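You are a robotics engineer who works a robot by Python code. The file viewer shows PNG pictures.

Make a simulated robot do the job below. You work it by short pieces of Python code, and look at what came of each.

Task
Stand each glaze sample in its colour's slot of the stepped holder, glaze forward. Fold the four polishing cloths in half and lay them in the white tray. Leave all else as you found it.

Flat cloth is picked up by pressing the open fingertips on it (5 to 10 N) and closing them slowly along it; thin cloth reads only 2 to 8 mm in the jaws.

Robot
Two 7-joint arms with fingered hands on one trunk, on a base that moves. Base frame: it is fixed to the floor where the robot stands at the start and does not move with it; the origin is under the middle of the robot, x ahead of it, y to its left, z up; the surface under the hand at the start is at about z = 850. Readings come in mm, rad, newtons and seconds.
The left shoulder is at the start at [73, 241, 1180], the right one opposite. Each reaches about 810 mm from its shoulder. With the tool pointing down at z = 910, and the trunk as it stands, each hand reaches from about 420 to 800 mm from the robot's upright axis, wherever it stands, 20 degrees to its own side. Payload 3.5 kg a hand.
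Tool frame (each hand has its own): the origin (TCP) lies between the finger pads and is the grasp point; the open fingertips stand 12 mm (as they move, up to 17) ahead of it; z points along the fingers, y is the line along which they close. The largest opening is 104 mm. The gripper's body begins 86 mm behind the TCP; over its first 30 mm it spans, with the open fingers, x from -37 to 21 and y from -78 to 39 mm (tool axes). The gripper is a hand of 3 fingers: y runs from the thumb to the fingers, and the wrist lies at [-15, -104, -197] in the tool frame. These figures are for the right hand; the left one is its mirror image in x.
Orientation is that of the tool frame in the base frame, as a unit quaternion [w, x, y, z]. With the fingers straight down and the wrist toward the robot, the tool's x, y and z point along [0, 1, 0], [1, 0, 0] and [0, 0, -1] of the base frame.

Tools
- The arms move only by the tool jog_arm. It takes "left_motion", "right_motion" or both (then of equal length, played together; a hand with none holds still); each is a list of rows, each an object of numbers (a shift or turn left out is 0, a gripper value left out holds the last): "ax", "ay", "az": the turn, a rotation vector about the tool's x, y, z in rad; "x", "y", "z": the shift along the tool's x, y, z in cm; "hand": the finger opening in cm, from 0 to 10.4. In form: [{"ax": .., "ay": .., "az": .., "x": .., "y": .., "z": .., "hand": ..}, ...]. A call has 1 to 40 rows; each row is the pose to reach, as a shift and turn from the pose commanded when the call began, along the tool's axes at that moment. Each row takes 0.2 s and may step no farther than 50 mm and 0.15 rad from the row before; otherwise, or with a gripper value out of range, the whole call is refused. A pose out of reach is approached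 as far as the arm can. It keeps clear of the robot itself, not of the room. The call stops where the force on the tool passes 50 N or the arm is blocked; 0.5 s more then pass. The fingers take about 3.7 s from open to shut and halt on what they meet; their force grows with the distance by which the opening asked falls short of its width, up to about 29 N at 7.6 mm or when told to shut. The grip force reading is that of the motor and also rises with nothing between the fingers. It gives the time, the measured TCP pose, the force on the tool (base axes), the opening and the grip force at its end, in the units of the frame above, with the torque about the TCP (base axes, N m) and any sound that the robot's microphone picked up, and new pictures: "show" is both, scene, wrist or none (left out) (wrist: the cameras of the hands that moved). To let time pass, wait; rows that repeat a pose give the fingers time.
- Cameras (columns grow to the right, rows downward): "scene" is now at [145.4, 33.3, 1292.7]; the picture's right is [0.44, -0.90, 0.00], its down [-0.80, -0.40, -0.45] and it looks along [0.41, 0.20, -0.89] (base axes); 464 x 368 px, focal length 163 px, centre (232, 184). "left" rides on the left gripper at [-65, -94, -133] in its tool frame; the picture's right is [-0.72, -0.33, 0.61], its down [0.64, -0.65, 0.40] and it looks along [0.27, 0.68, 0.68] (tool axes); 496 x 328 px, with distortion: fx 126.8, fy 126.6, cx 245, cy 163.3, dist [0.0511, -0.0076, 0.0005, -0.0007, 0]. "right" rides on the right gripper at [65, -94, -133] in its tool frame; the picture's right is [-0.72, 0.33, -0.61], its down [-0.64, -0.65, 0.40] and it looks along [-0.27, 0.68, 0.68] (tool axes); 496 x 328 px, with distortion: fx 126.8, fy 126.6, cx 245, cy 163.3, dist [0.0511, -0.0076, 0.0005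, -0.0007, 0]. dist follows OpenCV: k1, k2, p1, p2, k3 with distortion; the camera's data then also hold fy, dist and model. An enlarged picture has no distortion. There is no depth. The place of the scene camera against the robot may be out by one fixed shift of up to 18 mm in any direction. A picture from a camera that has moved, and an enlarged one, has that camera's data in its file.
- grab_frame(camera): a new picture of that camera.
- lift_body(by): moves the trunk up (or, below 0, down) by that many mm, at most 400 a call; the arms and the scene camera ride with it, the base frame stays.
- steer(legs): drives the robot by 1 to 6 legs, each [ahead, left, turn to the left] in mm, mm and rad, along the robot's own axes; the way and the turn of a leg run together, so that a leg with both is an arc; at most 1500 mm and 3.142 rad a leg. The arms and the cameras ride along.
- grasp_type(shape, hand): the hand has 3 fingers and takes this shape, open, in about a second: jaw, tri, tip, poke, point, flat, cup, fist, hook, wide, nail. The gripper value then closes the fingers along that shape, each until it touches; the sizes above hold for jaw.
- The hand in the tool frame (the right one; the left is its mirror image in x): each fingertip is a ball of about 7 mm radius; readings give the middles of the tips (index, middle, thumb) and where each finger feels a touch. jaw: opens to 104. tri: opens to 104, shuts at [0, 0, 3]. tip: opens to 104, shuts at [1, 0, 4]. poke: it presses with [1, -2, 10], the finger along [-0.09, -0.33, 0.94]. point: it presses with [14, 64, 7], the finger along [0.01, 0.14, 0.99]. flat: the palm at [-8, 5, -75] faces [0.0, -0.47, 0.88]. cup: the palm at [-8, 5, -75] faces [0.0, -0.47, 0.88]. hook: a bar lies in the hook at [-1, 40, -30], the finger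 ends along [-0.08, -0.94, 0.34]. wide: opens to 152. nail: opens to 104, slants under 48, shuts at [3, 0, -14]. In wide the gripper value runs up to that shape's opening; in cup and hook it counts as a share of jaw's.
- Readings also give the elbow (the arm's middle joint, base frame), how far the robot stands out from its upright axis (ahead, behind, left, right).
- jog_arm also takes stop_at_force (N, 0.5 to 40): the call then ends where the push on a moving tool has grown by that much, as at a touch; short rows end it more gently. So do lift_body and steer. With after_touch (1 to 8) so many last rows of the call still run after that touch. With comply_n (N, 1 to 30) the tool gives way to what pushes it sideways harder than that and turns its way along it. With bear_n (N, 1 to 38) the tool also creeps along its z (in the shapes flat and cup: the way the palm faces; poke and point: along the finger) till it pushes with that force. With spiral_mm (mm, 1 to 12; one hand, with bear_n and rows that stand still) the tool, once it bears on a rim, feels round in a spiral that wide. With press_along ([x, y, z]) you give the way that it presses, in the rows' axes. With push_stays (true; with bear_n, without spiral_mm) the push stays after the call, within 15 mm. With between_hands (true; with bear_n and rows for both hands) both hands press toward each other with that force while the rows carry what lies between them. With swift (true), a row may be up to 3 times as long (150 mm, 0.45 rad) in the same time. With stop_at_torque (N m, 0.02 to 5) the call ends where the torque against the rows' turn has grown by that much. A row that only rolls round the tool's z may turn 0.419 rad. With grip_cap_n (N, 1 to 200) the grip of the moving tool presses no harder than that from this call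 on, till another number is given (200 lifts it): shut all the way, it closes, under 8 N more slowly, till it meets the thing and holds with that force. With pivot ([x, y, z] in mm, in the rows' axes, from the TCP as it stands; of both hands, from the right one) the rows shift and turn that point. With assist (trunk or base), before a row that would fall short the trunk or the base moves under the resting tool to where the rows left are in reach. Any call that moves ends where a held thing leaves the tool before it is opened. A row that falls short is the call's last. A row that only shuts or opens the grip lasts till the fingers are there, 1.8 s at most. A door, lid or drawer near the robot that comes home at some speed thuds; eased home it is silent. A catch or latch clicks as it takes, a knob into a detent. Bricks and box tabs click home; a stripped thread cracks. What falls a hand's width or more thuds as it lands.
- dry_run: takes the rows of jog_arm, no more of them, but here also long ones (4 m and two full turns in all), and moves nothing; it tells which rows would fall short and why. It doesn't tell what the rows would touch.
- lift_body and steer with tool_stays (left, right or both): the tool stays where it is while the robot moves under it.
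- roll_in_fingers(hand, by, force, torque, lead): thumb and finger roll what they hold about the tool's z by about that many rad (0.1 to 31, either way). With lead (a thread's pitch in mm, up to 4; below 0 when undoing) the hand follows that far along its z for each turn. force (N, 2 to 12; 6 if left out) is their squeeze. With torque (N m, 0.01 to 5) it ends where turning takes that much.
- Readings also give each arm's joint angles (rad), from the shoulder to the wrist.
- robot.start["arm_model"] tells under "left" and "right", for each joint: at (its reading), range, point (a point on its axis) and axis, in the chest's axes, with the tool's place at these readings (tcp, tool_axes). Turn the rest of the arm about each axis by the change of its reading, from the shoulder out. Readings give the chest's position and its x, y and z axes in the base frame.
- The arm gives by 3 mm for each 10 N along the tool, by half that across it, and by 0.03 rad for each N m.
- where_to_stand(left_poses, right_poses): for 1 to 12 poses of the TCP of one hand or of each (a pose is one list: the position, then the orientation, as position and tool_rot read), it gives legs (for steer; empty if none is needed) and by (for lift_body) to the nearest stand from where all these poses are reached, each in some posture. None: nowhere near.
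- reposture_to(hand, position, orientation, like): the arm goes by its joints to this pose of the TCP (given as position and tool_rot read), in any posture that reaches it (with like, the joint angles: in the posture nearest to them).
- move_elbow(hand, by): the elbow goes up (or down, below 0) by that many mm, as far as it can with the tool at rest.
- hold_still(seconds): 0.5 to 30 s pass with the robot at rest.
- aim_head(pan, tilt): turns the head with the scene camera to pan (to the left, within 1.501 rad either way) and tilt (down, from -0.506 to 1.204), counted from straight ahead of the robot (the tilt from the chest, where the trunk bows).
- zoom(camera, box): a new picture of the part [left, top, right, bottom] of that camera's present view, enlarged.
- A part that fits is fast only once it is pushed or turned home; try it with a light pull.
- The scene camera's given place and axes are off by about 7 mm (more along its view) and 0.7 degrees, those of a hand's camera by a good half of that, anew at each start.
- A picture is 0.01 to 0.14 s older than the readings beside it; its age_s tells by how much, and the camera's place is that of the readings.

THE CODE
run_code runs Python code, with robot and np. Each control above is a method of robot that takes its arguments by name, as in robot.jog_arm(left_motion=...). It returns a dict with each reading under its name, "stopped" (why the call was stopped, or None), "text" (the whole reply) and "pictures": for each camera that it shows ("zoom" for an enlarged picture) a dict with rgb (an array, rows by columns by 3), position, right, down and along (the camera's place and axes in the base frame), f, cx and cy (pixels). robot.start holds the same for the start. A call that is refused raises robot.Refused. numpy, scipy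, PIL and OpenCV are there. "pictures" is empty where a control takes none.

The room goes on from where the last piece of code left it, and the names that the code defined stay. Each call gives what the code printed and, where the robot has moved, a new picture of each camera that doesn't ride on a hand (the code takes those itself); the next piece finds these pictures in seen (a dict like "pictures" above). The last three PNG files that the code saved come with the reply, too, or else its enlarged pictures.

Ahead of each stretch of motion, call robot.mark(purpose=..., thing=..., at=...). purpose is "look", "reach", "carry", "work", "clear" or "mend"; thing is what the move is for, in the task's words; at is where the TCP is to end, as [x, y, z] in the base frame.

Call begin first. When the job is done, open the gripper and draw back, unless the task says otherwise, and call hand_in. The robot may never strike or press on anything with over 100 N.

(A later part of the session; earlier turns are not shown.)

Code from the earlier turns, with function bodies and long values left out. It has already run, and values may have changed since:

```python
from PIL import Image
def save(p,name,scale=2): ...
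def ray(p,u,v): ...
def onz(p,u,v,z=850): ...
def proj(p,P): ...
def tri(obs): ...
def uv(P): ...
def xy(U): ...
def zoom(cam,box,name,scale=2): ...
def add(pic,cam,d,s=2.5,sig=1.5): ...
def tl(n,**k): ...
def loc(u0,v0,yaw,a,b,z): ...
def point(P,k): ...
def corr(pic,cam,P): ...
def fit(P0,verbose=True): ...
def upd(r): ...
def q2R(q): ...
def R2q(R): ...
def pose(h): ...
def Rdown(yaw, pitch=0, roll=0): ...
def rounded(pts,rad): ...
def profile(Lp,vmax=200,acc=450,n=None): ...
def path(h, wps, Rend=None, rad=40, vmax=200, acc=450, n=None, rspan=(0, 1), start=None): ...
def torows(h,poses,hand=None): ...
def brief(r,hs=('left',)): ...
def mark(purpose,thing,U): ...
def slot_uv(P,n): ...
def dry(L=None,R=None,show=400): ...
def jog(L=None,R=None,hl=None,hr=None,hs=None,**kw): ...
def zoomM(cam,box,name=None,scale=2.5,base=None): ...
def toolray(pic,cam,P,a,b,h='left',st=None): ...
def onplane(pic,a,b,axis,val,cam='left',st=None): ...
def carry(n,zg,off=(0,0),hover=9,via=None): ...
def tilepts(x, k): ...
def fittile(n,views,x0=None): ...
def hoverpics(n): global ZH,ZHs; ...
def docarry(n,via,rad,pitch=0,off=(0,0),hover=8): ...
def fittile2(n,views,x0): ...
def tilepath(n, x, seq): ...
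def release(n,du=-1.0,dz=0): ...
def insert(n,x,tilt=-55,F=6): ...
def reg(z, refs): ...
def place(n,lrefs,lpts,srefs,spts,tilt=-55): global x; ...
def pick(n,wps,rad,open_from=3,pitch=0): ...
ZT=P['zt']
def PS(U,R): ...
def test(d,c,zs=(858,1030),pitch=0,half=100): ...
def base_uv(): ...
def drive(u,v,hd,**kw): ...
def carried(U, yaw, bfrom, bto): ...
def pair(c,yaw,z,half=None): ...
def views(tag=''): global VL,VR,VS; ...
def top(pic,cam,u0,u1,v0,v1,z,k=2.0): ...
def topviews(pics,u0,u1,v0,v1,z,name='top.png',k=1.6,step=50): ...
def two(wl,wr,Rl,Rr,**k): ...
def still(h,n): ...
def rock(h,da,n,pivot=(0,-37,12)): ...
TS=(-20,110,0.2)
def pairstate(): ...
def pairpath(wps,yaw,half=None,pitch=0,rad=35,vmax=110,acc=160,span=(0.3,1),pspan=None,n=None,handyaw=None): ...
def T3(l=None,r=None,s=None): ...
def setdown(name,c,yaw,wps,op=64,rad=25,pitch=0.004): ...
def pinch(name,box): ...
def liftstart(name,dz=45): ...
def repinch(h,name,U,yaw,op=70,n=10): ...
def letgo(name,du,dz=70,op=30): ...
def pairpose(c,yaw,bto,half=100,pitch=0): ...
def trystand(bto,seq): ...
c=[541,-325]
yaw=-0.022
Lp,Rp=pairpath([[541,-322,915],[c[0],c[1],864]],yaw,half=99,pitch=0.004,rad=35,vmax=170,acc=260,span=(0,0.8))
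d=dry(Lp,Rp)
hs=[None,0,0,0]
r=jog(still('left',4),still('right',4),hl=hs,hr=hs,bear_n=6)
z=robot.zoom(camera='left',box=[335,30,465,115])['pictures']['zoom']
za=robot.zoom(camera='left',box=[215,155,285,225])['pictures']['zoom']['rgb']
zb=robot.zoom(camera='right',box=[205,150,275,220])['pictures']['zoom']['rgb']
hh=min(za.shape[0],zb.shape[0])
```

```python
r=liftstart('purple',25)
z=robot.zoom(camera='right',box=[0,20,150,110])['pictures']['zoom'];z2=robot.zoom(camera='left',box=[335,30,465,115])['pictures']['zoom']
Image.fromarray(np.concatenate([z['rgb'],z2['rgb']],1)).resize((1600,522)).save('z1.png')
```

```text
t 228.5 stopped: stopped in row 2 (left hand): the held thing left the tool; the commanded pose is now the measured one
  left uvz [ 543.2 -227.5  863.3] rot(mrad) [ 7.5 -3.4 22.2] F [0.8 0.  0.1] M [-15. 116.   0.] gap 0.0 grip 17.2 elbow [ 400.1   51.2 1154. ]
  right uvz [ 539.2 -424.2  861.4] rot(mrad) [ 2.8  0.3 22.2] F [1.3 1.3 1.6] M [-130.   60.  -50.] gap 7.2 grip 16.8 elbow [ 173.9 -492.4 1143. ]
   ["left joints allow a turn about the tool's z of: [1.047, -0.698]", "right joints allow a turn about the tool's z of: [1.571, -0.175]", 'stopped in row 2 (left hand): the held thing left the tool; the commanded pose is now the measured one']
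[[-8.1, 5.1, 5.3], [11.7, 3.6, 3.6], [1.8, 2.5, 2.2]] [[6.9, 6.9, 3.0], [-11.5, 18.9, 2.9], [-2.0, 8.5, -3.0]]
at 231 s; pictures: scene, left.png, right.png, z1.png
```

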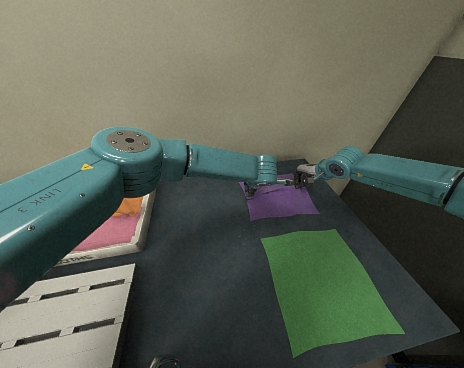

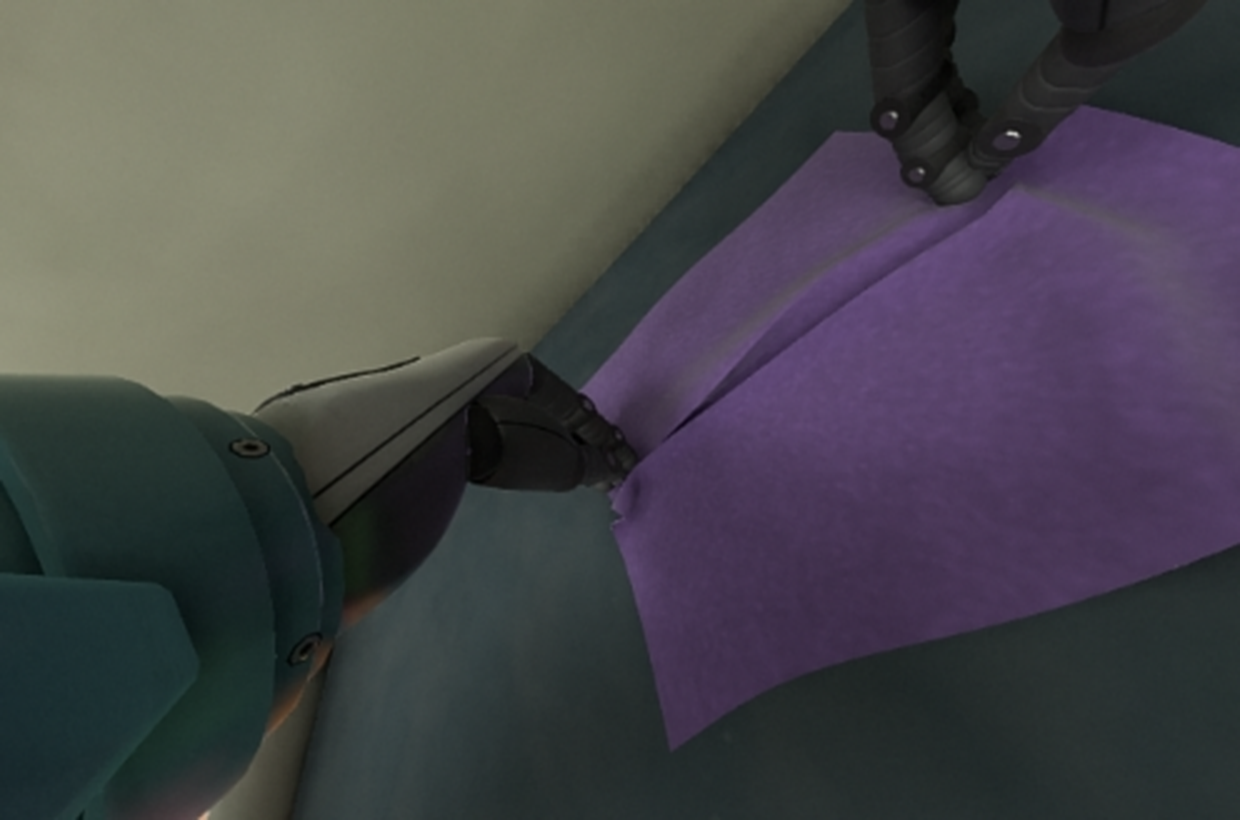

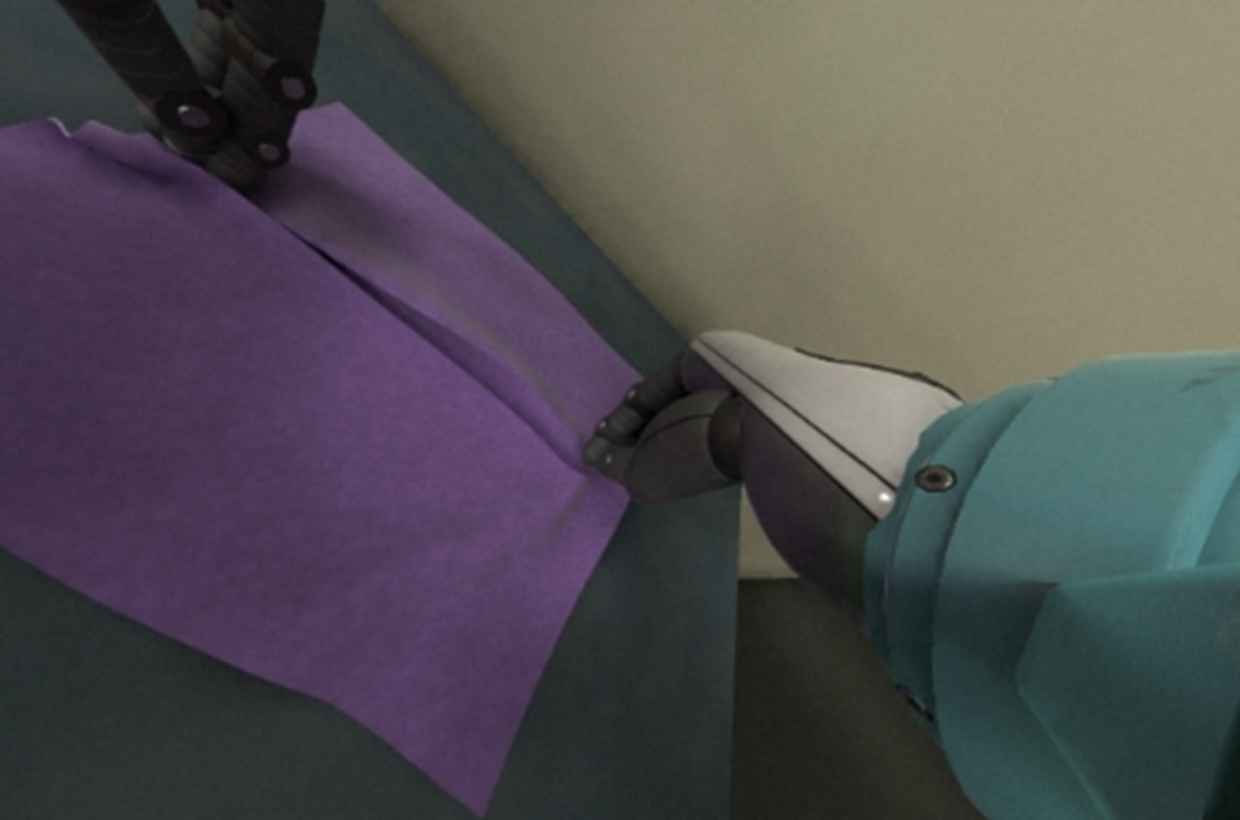

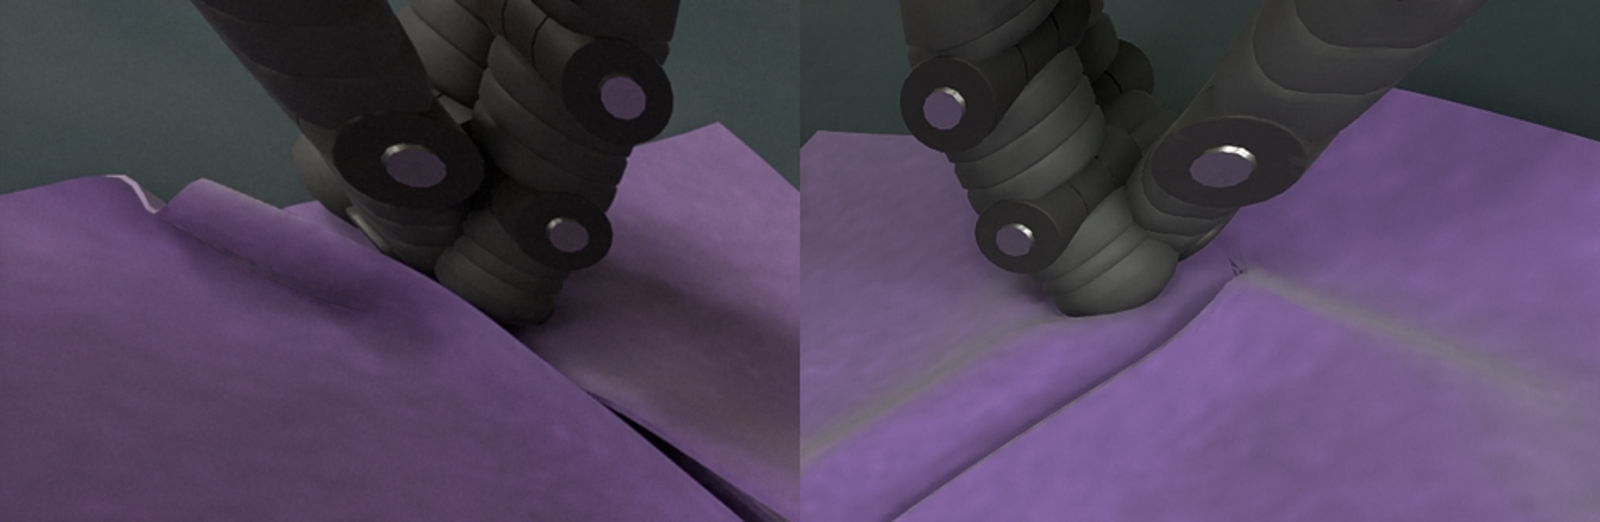

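```python
pl,Rl=pose('left');pr,Rr=pose('right')
n=8
fl=[.5,.9,1,1,1,1,1,1];fr=[.08,.22,.4,.6,.78,.92,1,1]
Lp=[(pl+np.array([0,0,16*f]),Rl) for f in fl];Rp=[(pr+np.array([0,0,20*f]),Rr) for f in fr]
mark('mend','purple polishing cloth',uv(Lp[-1][0]))
r=jog(Lp,Rp,hl=[20,50,50,50,50,50,50,50])
print(r['left_fingertips'],r['right_fingertips'])
views();topviews([(VS,'scene'),(VL,'left'),(VR,'right')],390,690,-480,-170,ZT+1,k=1.5)
```

```text
t 232.3 stopped: None
  left uvz [ 542.7 -227.6  878.9] rot(mrad) [ 7.5 -3.4 22.2] F [ 0.4 -0.4  0.1] M [59. 79. 20.] gap 48.3 grip 0.1 elbow [ 401.7   53.9 1162. ]
  right uvz [ 539.6 -424.8  880.9] rot(mrad) [ 2.8  0.3 19.4] F [0.6 0.8 0.1] M [-84.  81. -20.] gap 6.8 grip 15.5 elbow [ 172. -496. 1153.]
   ["left joints allow a turn about the tool's z of: [1.047, -0.698]", "right joints allow a turn about the tool's z of: [1.571, -0.175]"]
[[-6.0, 32.9, 3.9], [10.8, 32.0, 3.4], [0.4, -32.9, 3.3]] [[6.1, 7.0, 2.8], [-11.5, 18.9, 2.9], [-2.7, 8.2, -2.0]]
at 232 s; pictures: scene, left.png, right.png, top.png
```

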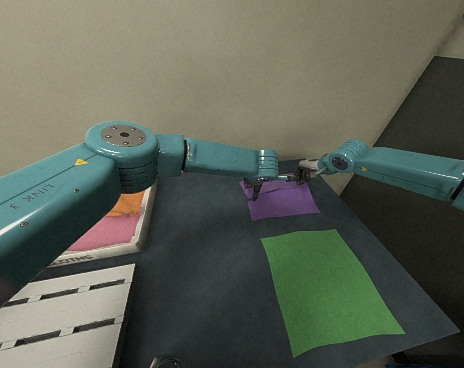

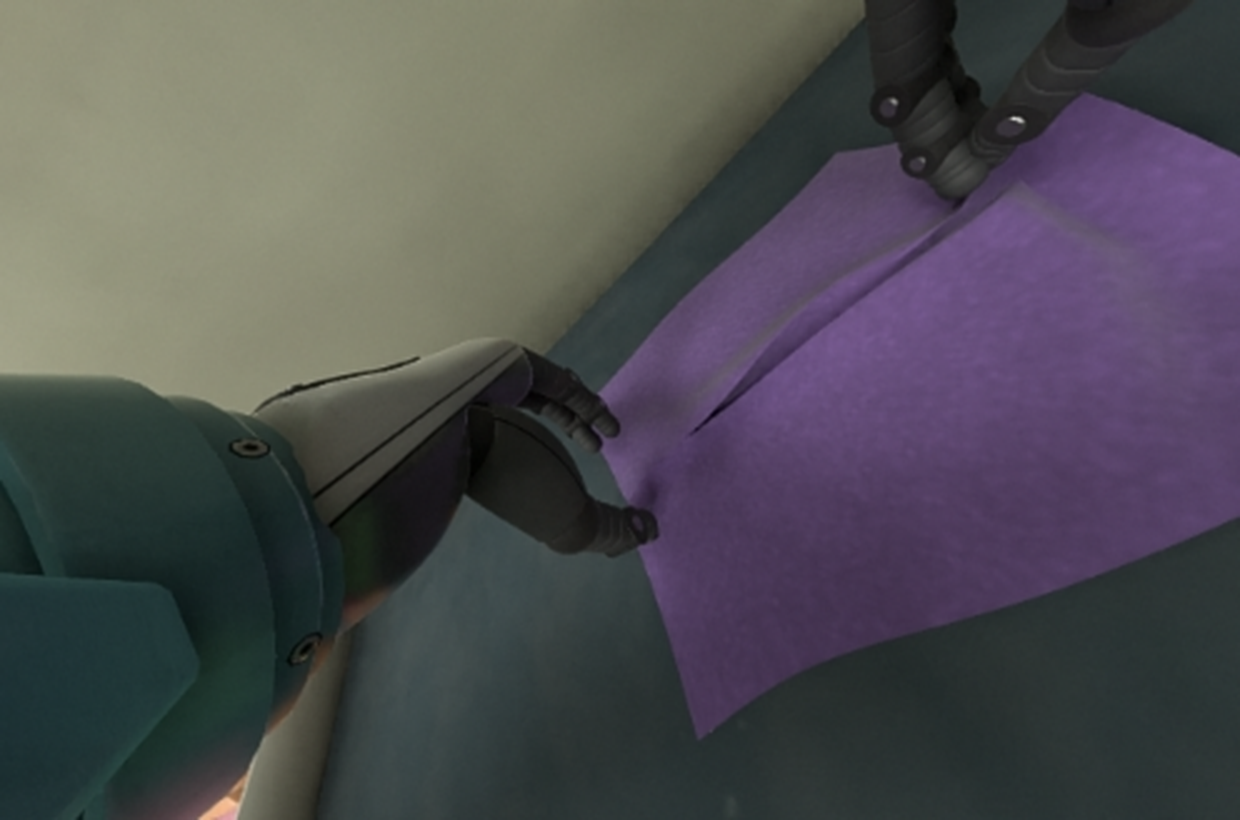

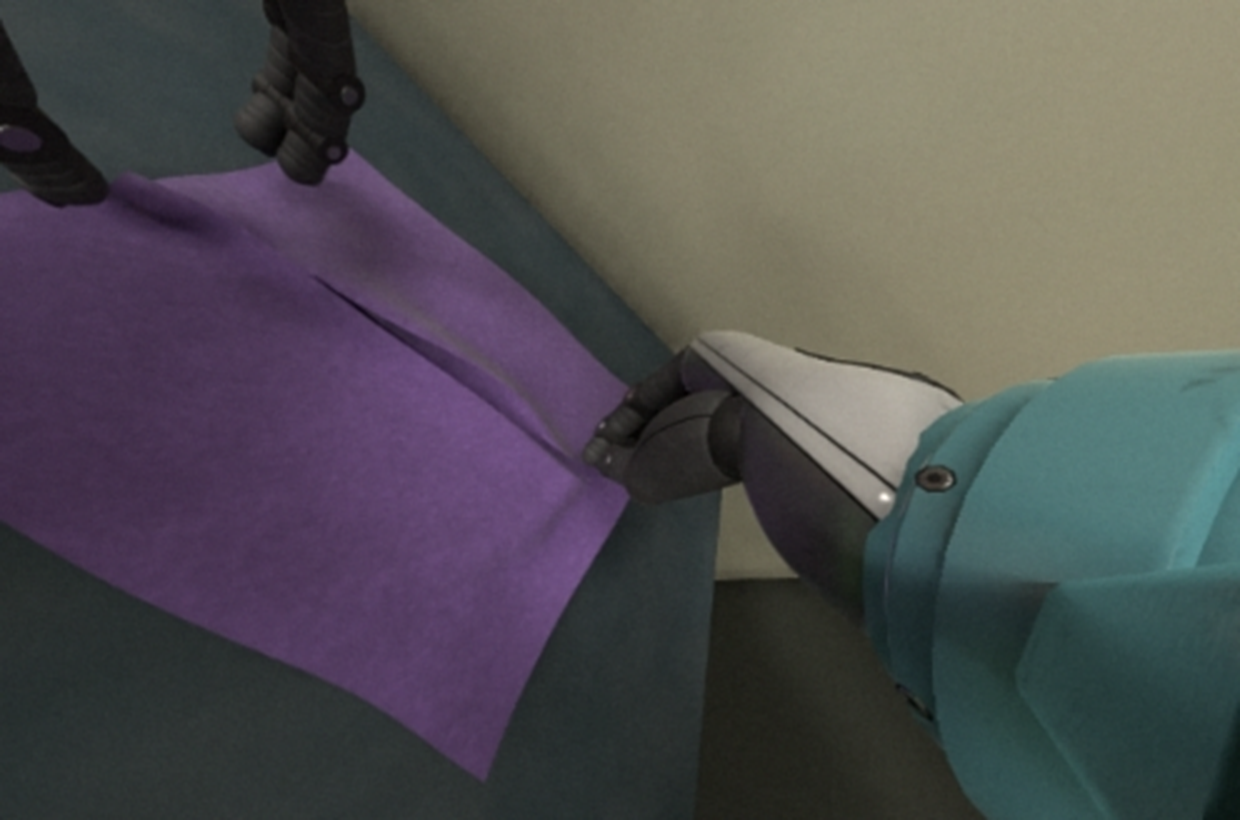

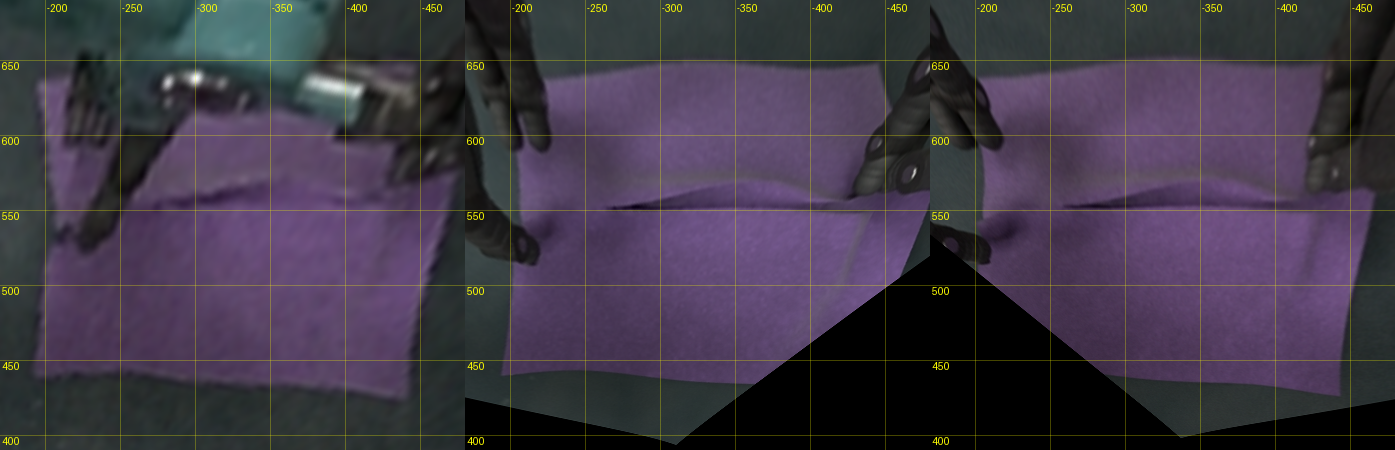

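```python
z=robot.zoom(camera='right',box=[10,40,160,140])['pictures']['zoom'];save(z,'z1.png',2.4)
z=robot.zoom(camera='left',box=[215,140,335,220])['pictures']['zoom'];save(z,'z2.png',2.4)
topviews([(VS,'scene'),(VL,'left'),(VR,'right')],480,600,-310,-180,ZT+5,k=4,step=20)
```

```text
at 232 s; pictures: z1.png, z2.png, top.png
```

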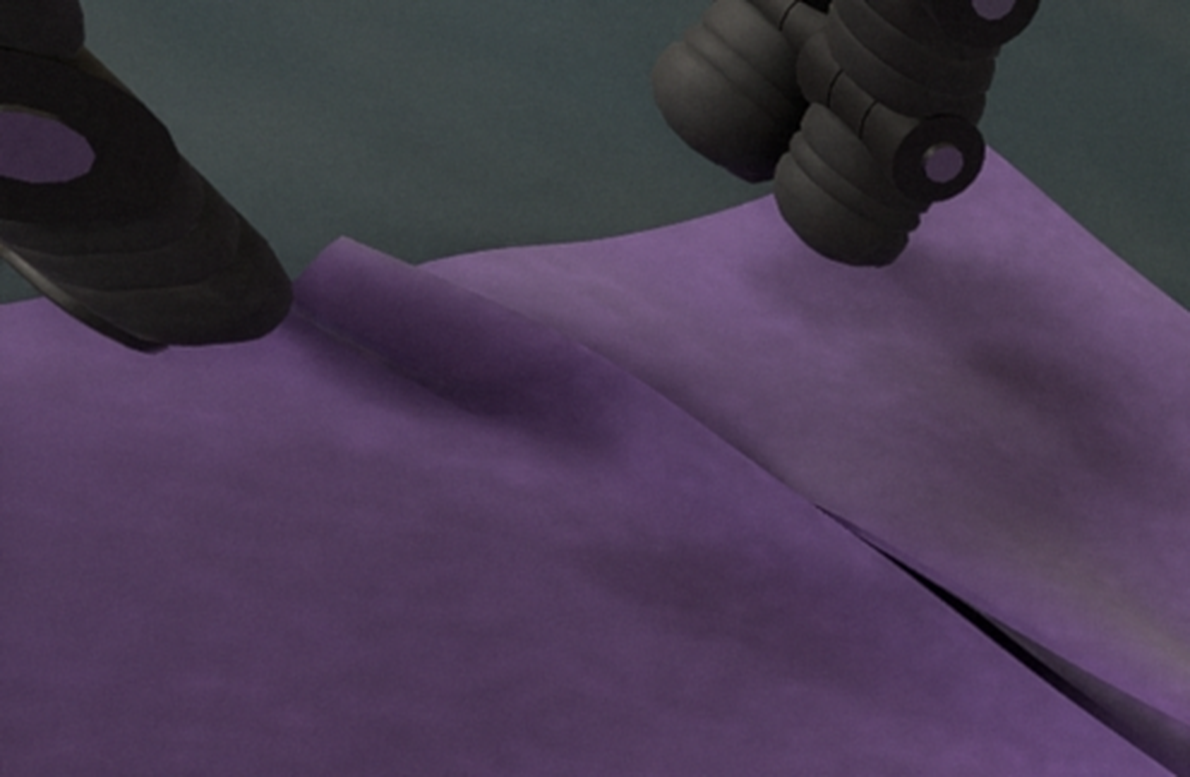

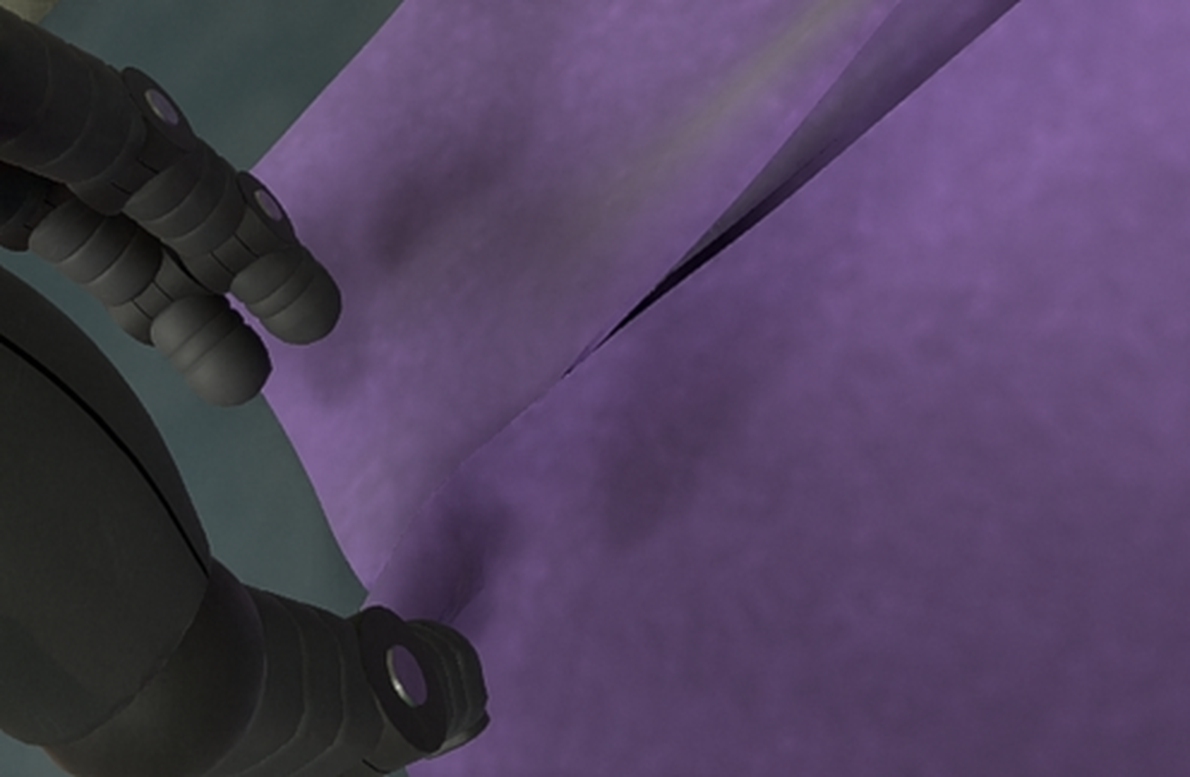

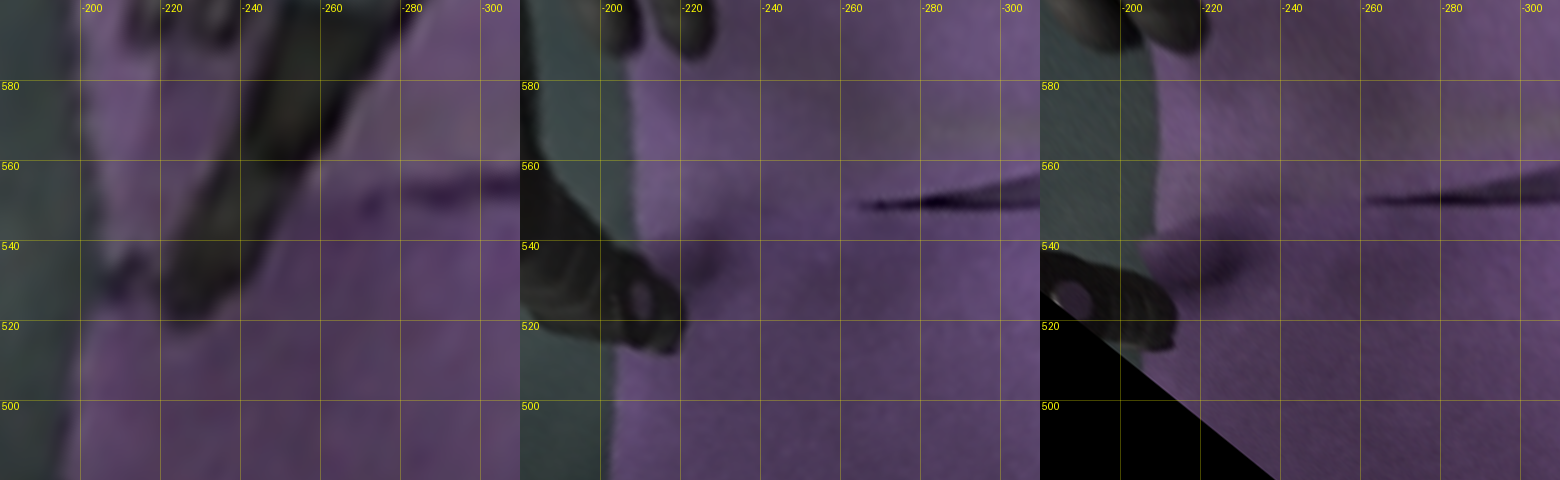

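```python
p=uv(pose('left')[0]);Rl=Rdown(-0.022,0.004);U=np.array([540,-237,864.5]);ps=[]
for f in [.2,.55,.85,1]:
    w=p+(U-p)*min(1,f*1.25);w[2]=p[2]+(U[2]-p[2])*f**1.5;ps.append((xy(w),Rl))
mark('mend','purple polishing cloth',U)
r=jog(L=ps,grip_cap_n=16)
r=jog(L=still('left',4),bear_n=7);print(r['left_fingertips'])
mark('work','purple polishing cloth',U)
r=jog(L=still('left',4),hl=[None,0,0,0],bear_n=7);print(r['left_fingertips'])
views();topviews([(VS,'scene'),(VL,'left'),(VR,'right')],390,690,-480,-170,ZT+1,k=1.5)
z=robot.zoom(camera='right',box=[10,40,160,140])['pictures']['zoom'];save(z,'z1.png',2.4)
z=robot.zoom(camera='left',box=[215,140,335,220])['pictures']['zoom'];save(z,'z2.png',2.4)
```

```text
t 233.7 stopped: None
  left uvz [ 539.8 -237.1  864.6] rot(mrad) [ 7.5 -3.4 22.2] F [ 0.8 -0.3  0.2] M [ 17. 119.  10.] gap 48.3 grip 0.0 elbow [ 396.1   46.9 1139. ]
   ["left joints allow a turn about the tool's z of: [1.92, -0.524]"]
t 235.0 stopped: None
  left uvz [ 541.2 -237.2  861.6] rot(mrad) [ 0.3 -2.8 19.4] F [-0.6  0.9  6.8] M [  40. -142.   60.] gap 49.8 grip 0.0 elbow [ 394.9   46.2 1137. ]
   ['left_mean force: [0.05, 0.36, 4.89]', 'right_mean force: [0.52, 0.57, 0.04]', "left joints allow a turn about the tool's z of: [1.745, -0.524]"]
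[[-5.7, 30.6, 3.5], [11.0, 31.2, 2.3], [0.4, -32.9, 3.3]]
t 238.2 stopped: None
  left uvz [ 541.7 -237.8  860.4] rot(mrad) [-2.2 -5.9 19.4] F [ 2.  -0.1  6.8] M [ -89. -123.  -40.] gap 14.8 grip 16.0 elbow [ 394.6   45.2 1136. ]
   ['left_mean force: [0.82, -0.05, 6.51]', 'right_mean force: [0.62, 0.75, 0.14]', "left joints allow a turn about the tool's z of: [1.047, -0.524]"]
[[-5.1, 16.4, 2.1], [11.7, 11.0, 1.8], [-1.9, 1.0, -2.1]]
at 238 s; pictures: scene, top.png, z1.png, z2.png
```

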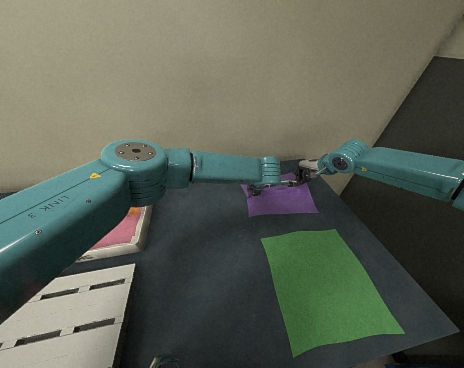

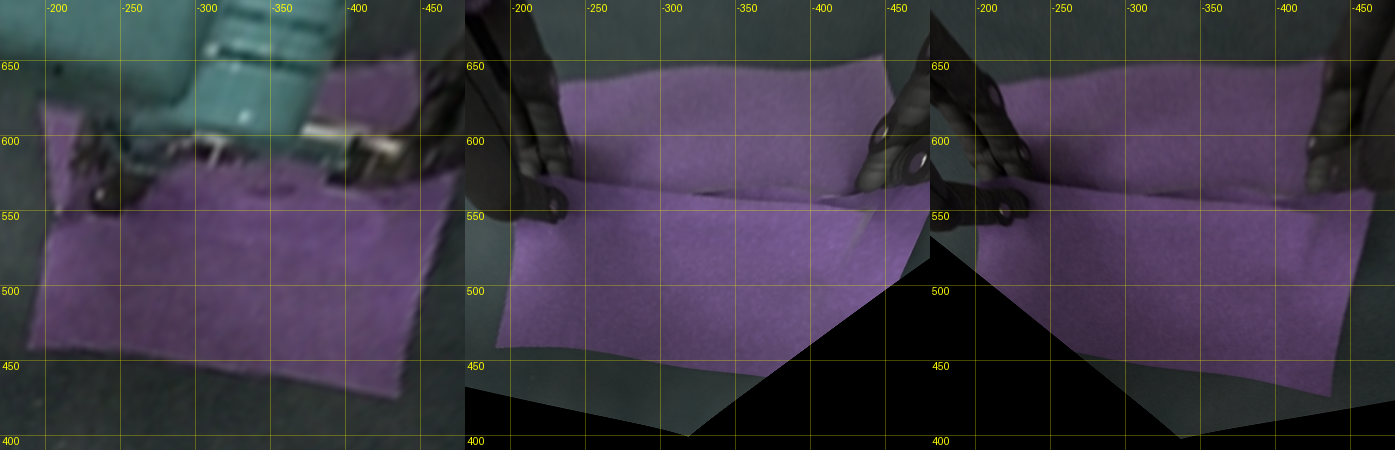

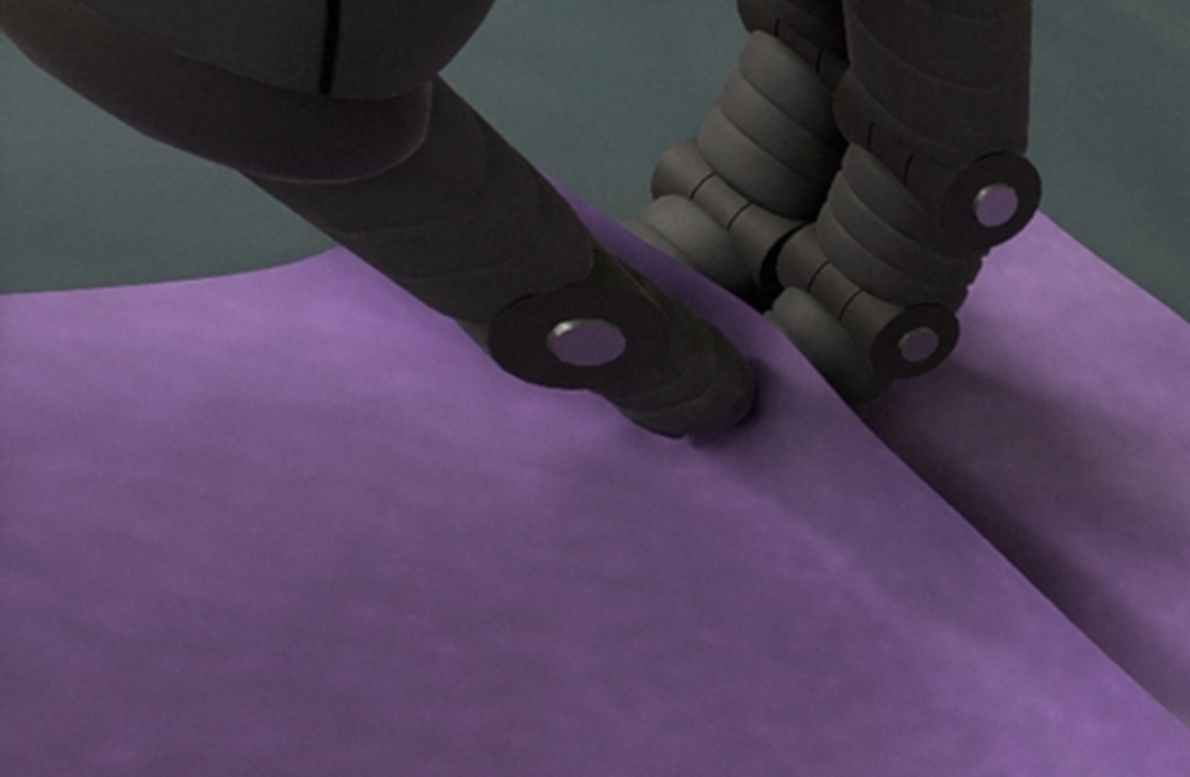

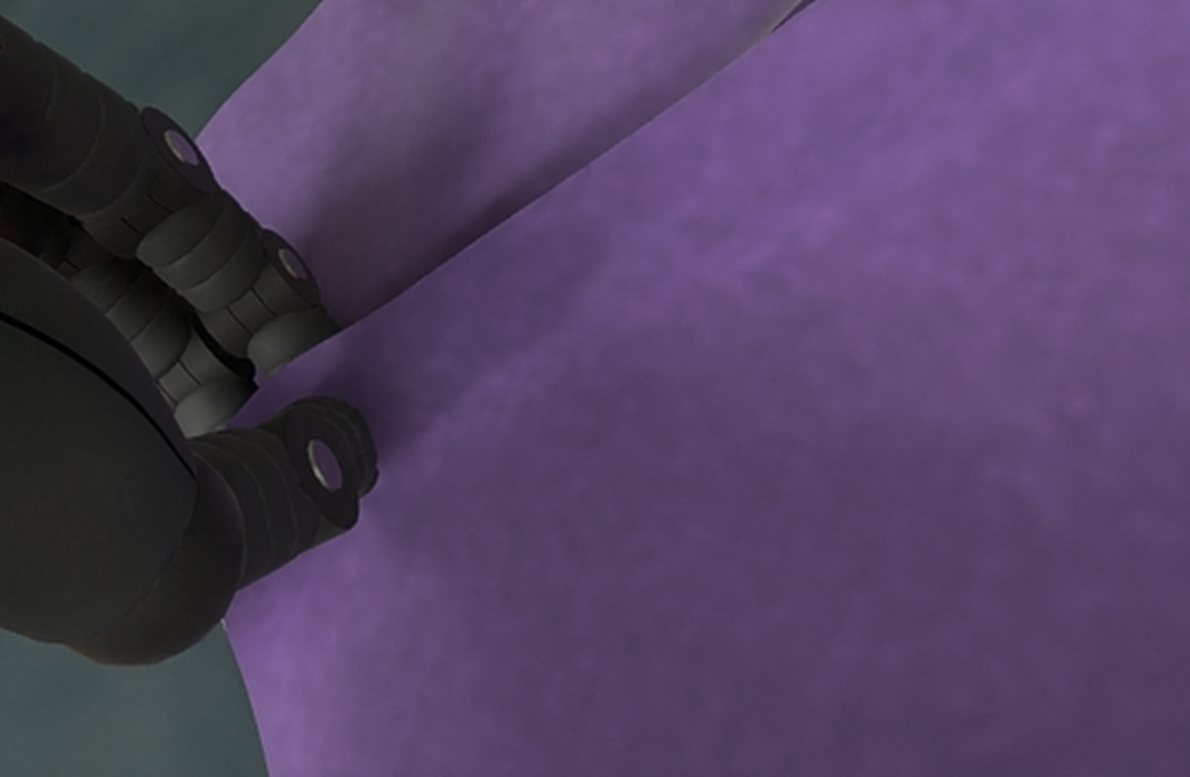

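```python
c0,y0,h0,dz0=pairstate();print(c0,y0,h0,dz0)
U,y=carried([600,296,1040],-0.018,base_uv(),TS);print(U,y)
# first part: slow lift that levels the hands
Lp,Rp=pairpath([[c0[0],c0[1],905]],y0,vmax=45,acc=100,handyaw=-0.022,pitch=0.004)
print(len(Lp),[round(uv(p[0])[2],1) for p in Lp],[round(uv(p[0])[2],1) for p in Rp])
mark('work','purple polishing cloth',uv(Lp[-1][0]))
r=jog(Lp,Rp)
print(r['left_fingertips'],r['right_fingertips'])
views()
```

```text
[ 540.3 -331.2  870.8] -0.015054935082001869 93.4437932663267 -20.800000000000068
[np.float64(608.7555412234891), np.float64(-177.85050640332193), 1040] -0.551
7 [np.float64(862.3), np.float64(868.2), np.float64(877.6), np.float64(887.8), np.float64(897.2), np.float64(903.1), np.float64(905.0)] [np.float64(882.2), np.float64(885.4), np.float64(890.4), np.float64(895.8), np.float64(900.8), np.float64(904.0), np.float64(905.0)]
t 240.0 stopped: None
  left uvz [ 540.  -237.5  900.7] rot(mrad) [13.4  7.2 22.2] F [ 0.2 -0.6 -0.2] M [60. 38. 30.] gap 9.1 grip 16.1 elbow [ 399.1   51.4 1148. ]
  right uvz [ 539.1 -425.   904.8] rot(mrad) [ 2.8  0.3 19.4] F [0.  1.  0.3] M [-129.   19.  -50.] gap 6.8 grip 15.8 elbow [ 169.2 -499.5 1164. ]
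   ["left joints allow a turn about the tool's z of: [1.92, -0.698]", "right joints allow a turn about the tool's z of: [1.571, -0.175]"]
[[-7.1, 15.6, 3.1], [11.4, 8.8, 3.4], [-2.6, 1.7, -0.7]] [[6.1, 7.0, 2.8], [-11.5, 18.9, 2.9], [-2.7, 8.2, -2.0]]
at 240 s; pictures: scene, scene.png, left.png, right.png
```

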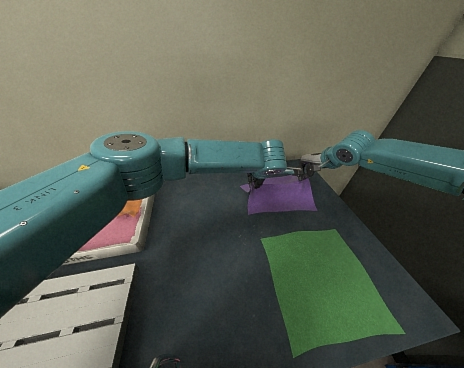

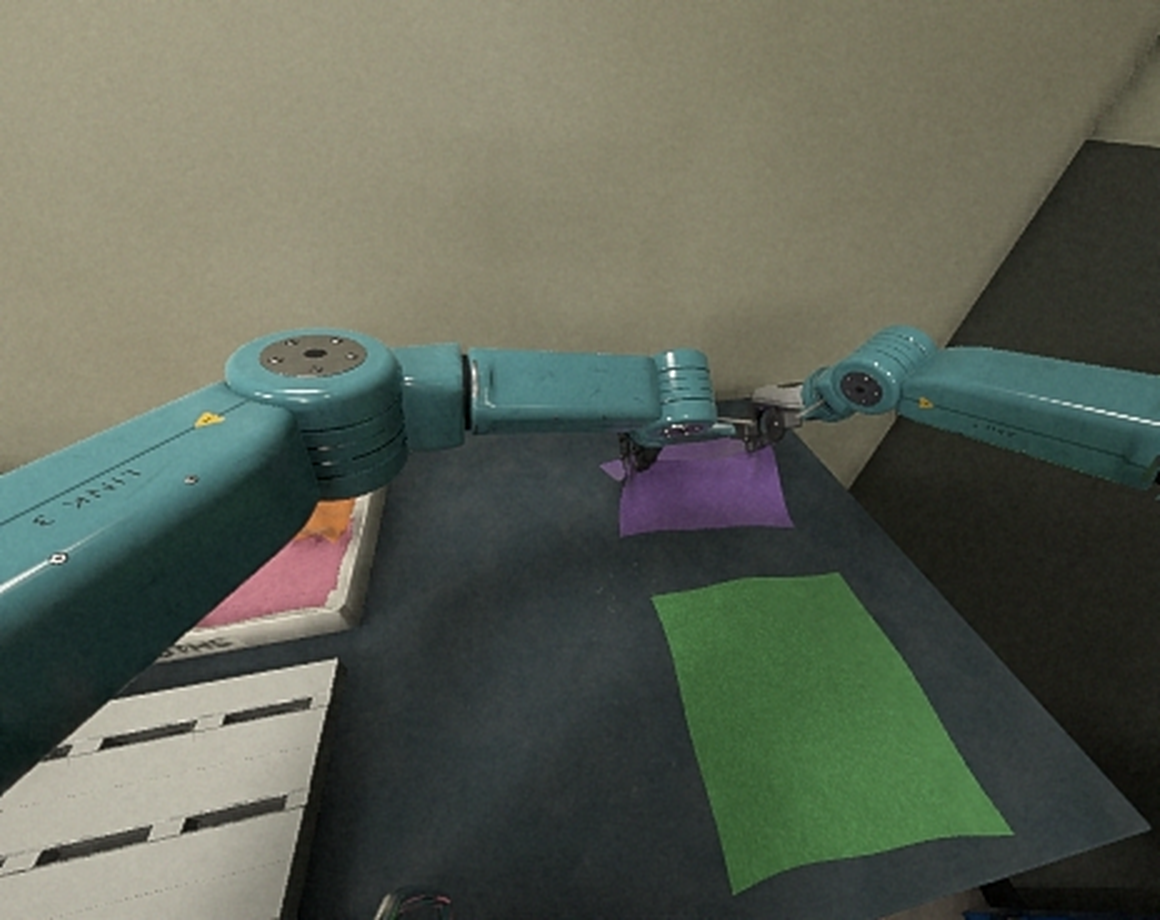

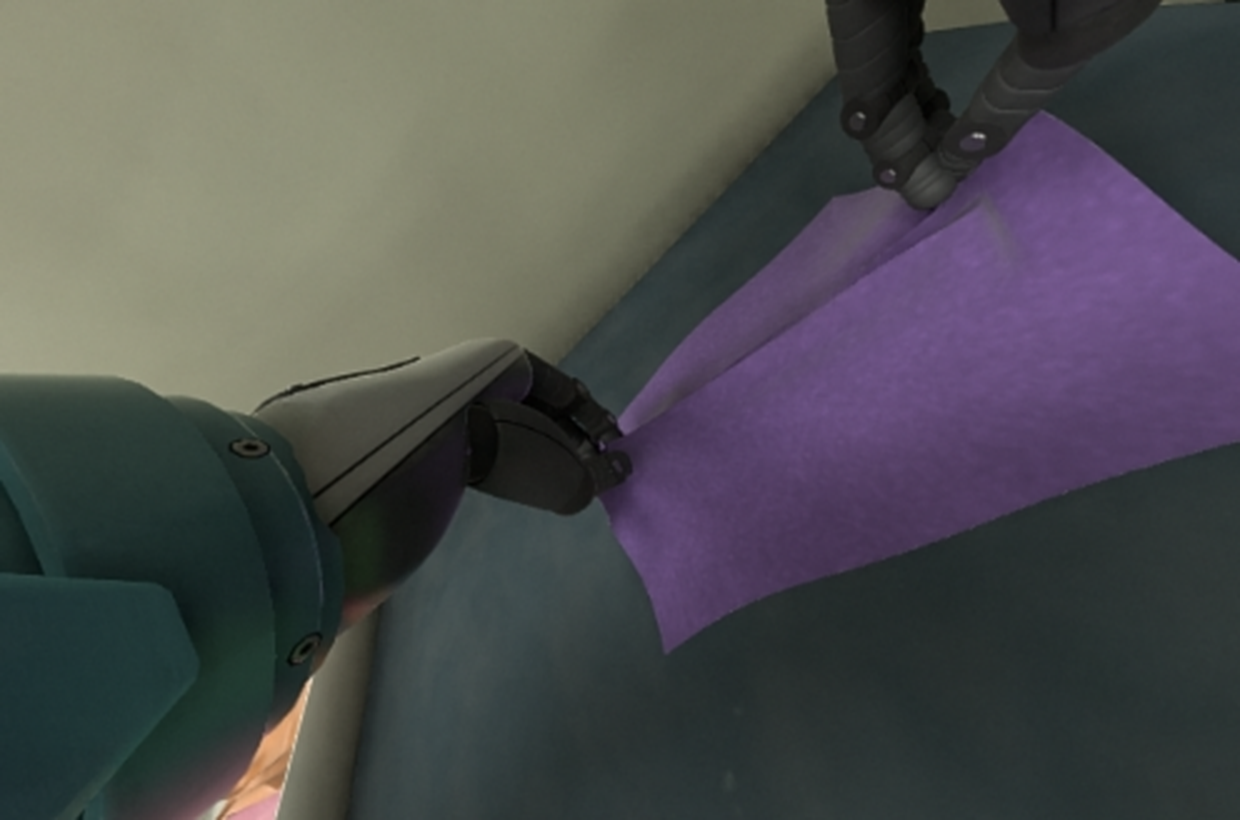

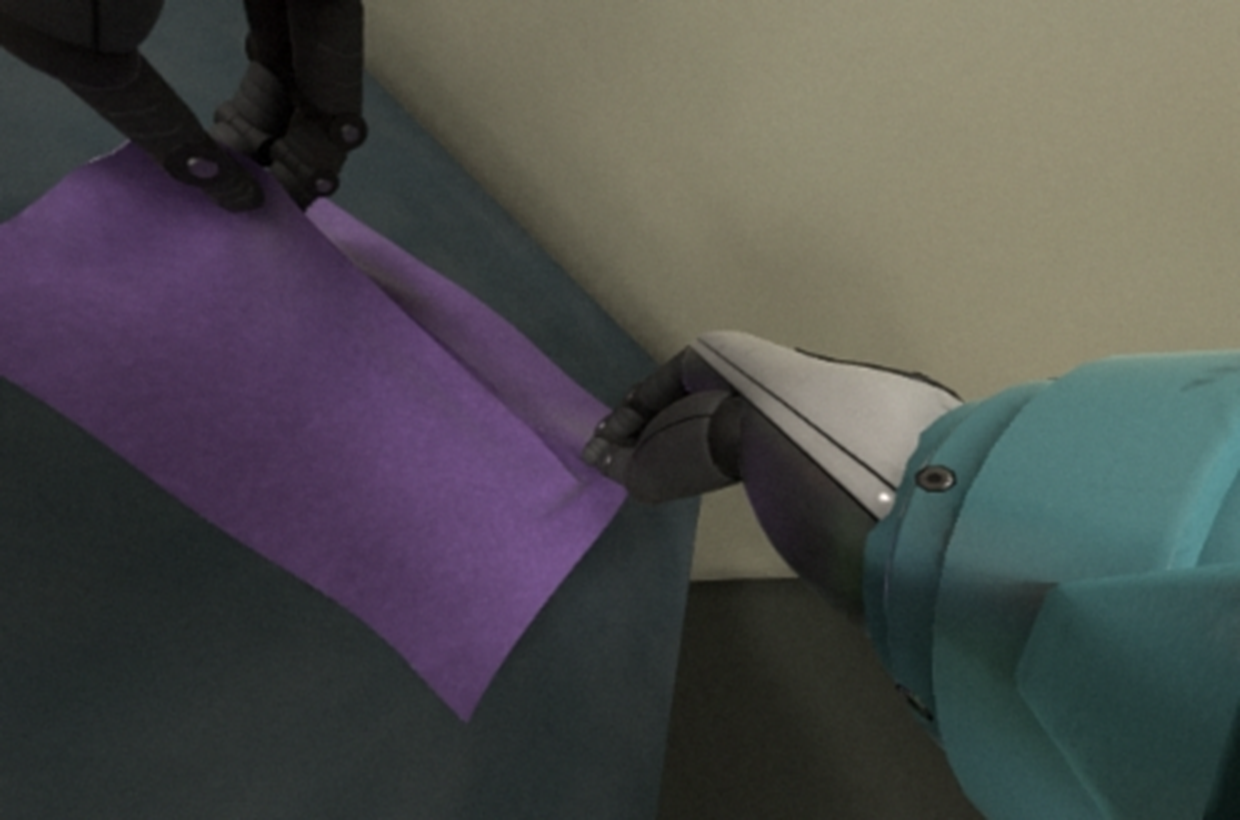

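```python
c0,y0,h0,dz0=pairstate();print(c0,y0,h0,dz0)
U,y=carried([590,296,1040],-0.018,base_uv(),TS);print(U,y)
Lp,Rp=pairpath([[c0[0]-5,c0[1]+8,1010],U],y,rad=60,vmax=130,acc=200,span=(0.3,1),pitch=0.004)
d=dry(Lp,Rp);print(len(Lp))
if 'every row is in reach' in d['text']:
    mark('carry','purple polishing cloth',uv(Lp[-1][0]))
    r=jog(Lp,Rp)
    print(r['left_fingertips'],r['right_fingertips'])
    views()
```

```text
[ 539.5 -331.3  902.8] -0.004314337978287929 93.76281245781828 -4.099999999999909
[np.float64(600.1426753221177), np.float64(-172.76931156696762), 1040] -0.551
    every row is in reach
14
t 243.1 stopped: None
  left uvz [ 649.2  -92.4 1040.5] rot(mrad) [ -1.6   1.3 550.2] F [-0.2 -0.7  0. ] M [82.  2. 30.] gap 9.1 grip 16.3 elbow [ 428.8  214.9 1204. ]
  right uvz [ 551.7 -252.5 1040.6] rot(mrad) [  5.4   3.5 553. ] F [ 0.6 -0.2  0.2] M [37. 74. 30.] gap 6.8 grip 16.3 elbow [ 240.7 -391.6 1247. ]
   ["left joints allow a turn about the tool's z of: [1.047, -1.571]", "right joints allow a turn about the tool's z of: [0.873, -0.873]"]
[[-7.1, 15.6, 3.1], [11.4, 8.8, 3.4], [-2.6, 1.7, -0.7]] [[6.1, 7.0, 2.8], [-11.5, 18.9, 2.9], [-2.7, 8.2, -2.0]]
at 243 s; pictures: scene, scene.png, left.png, right.png
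```

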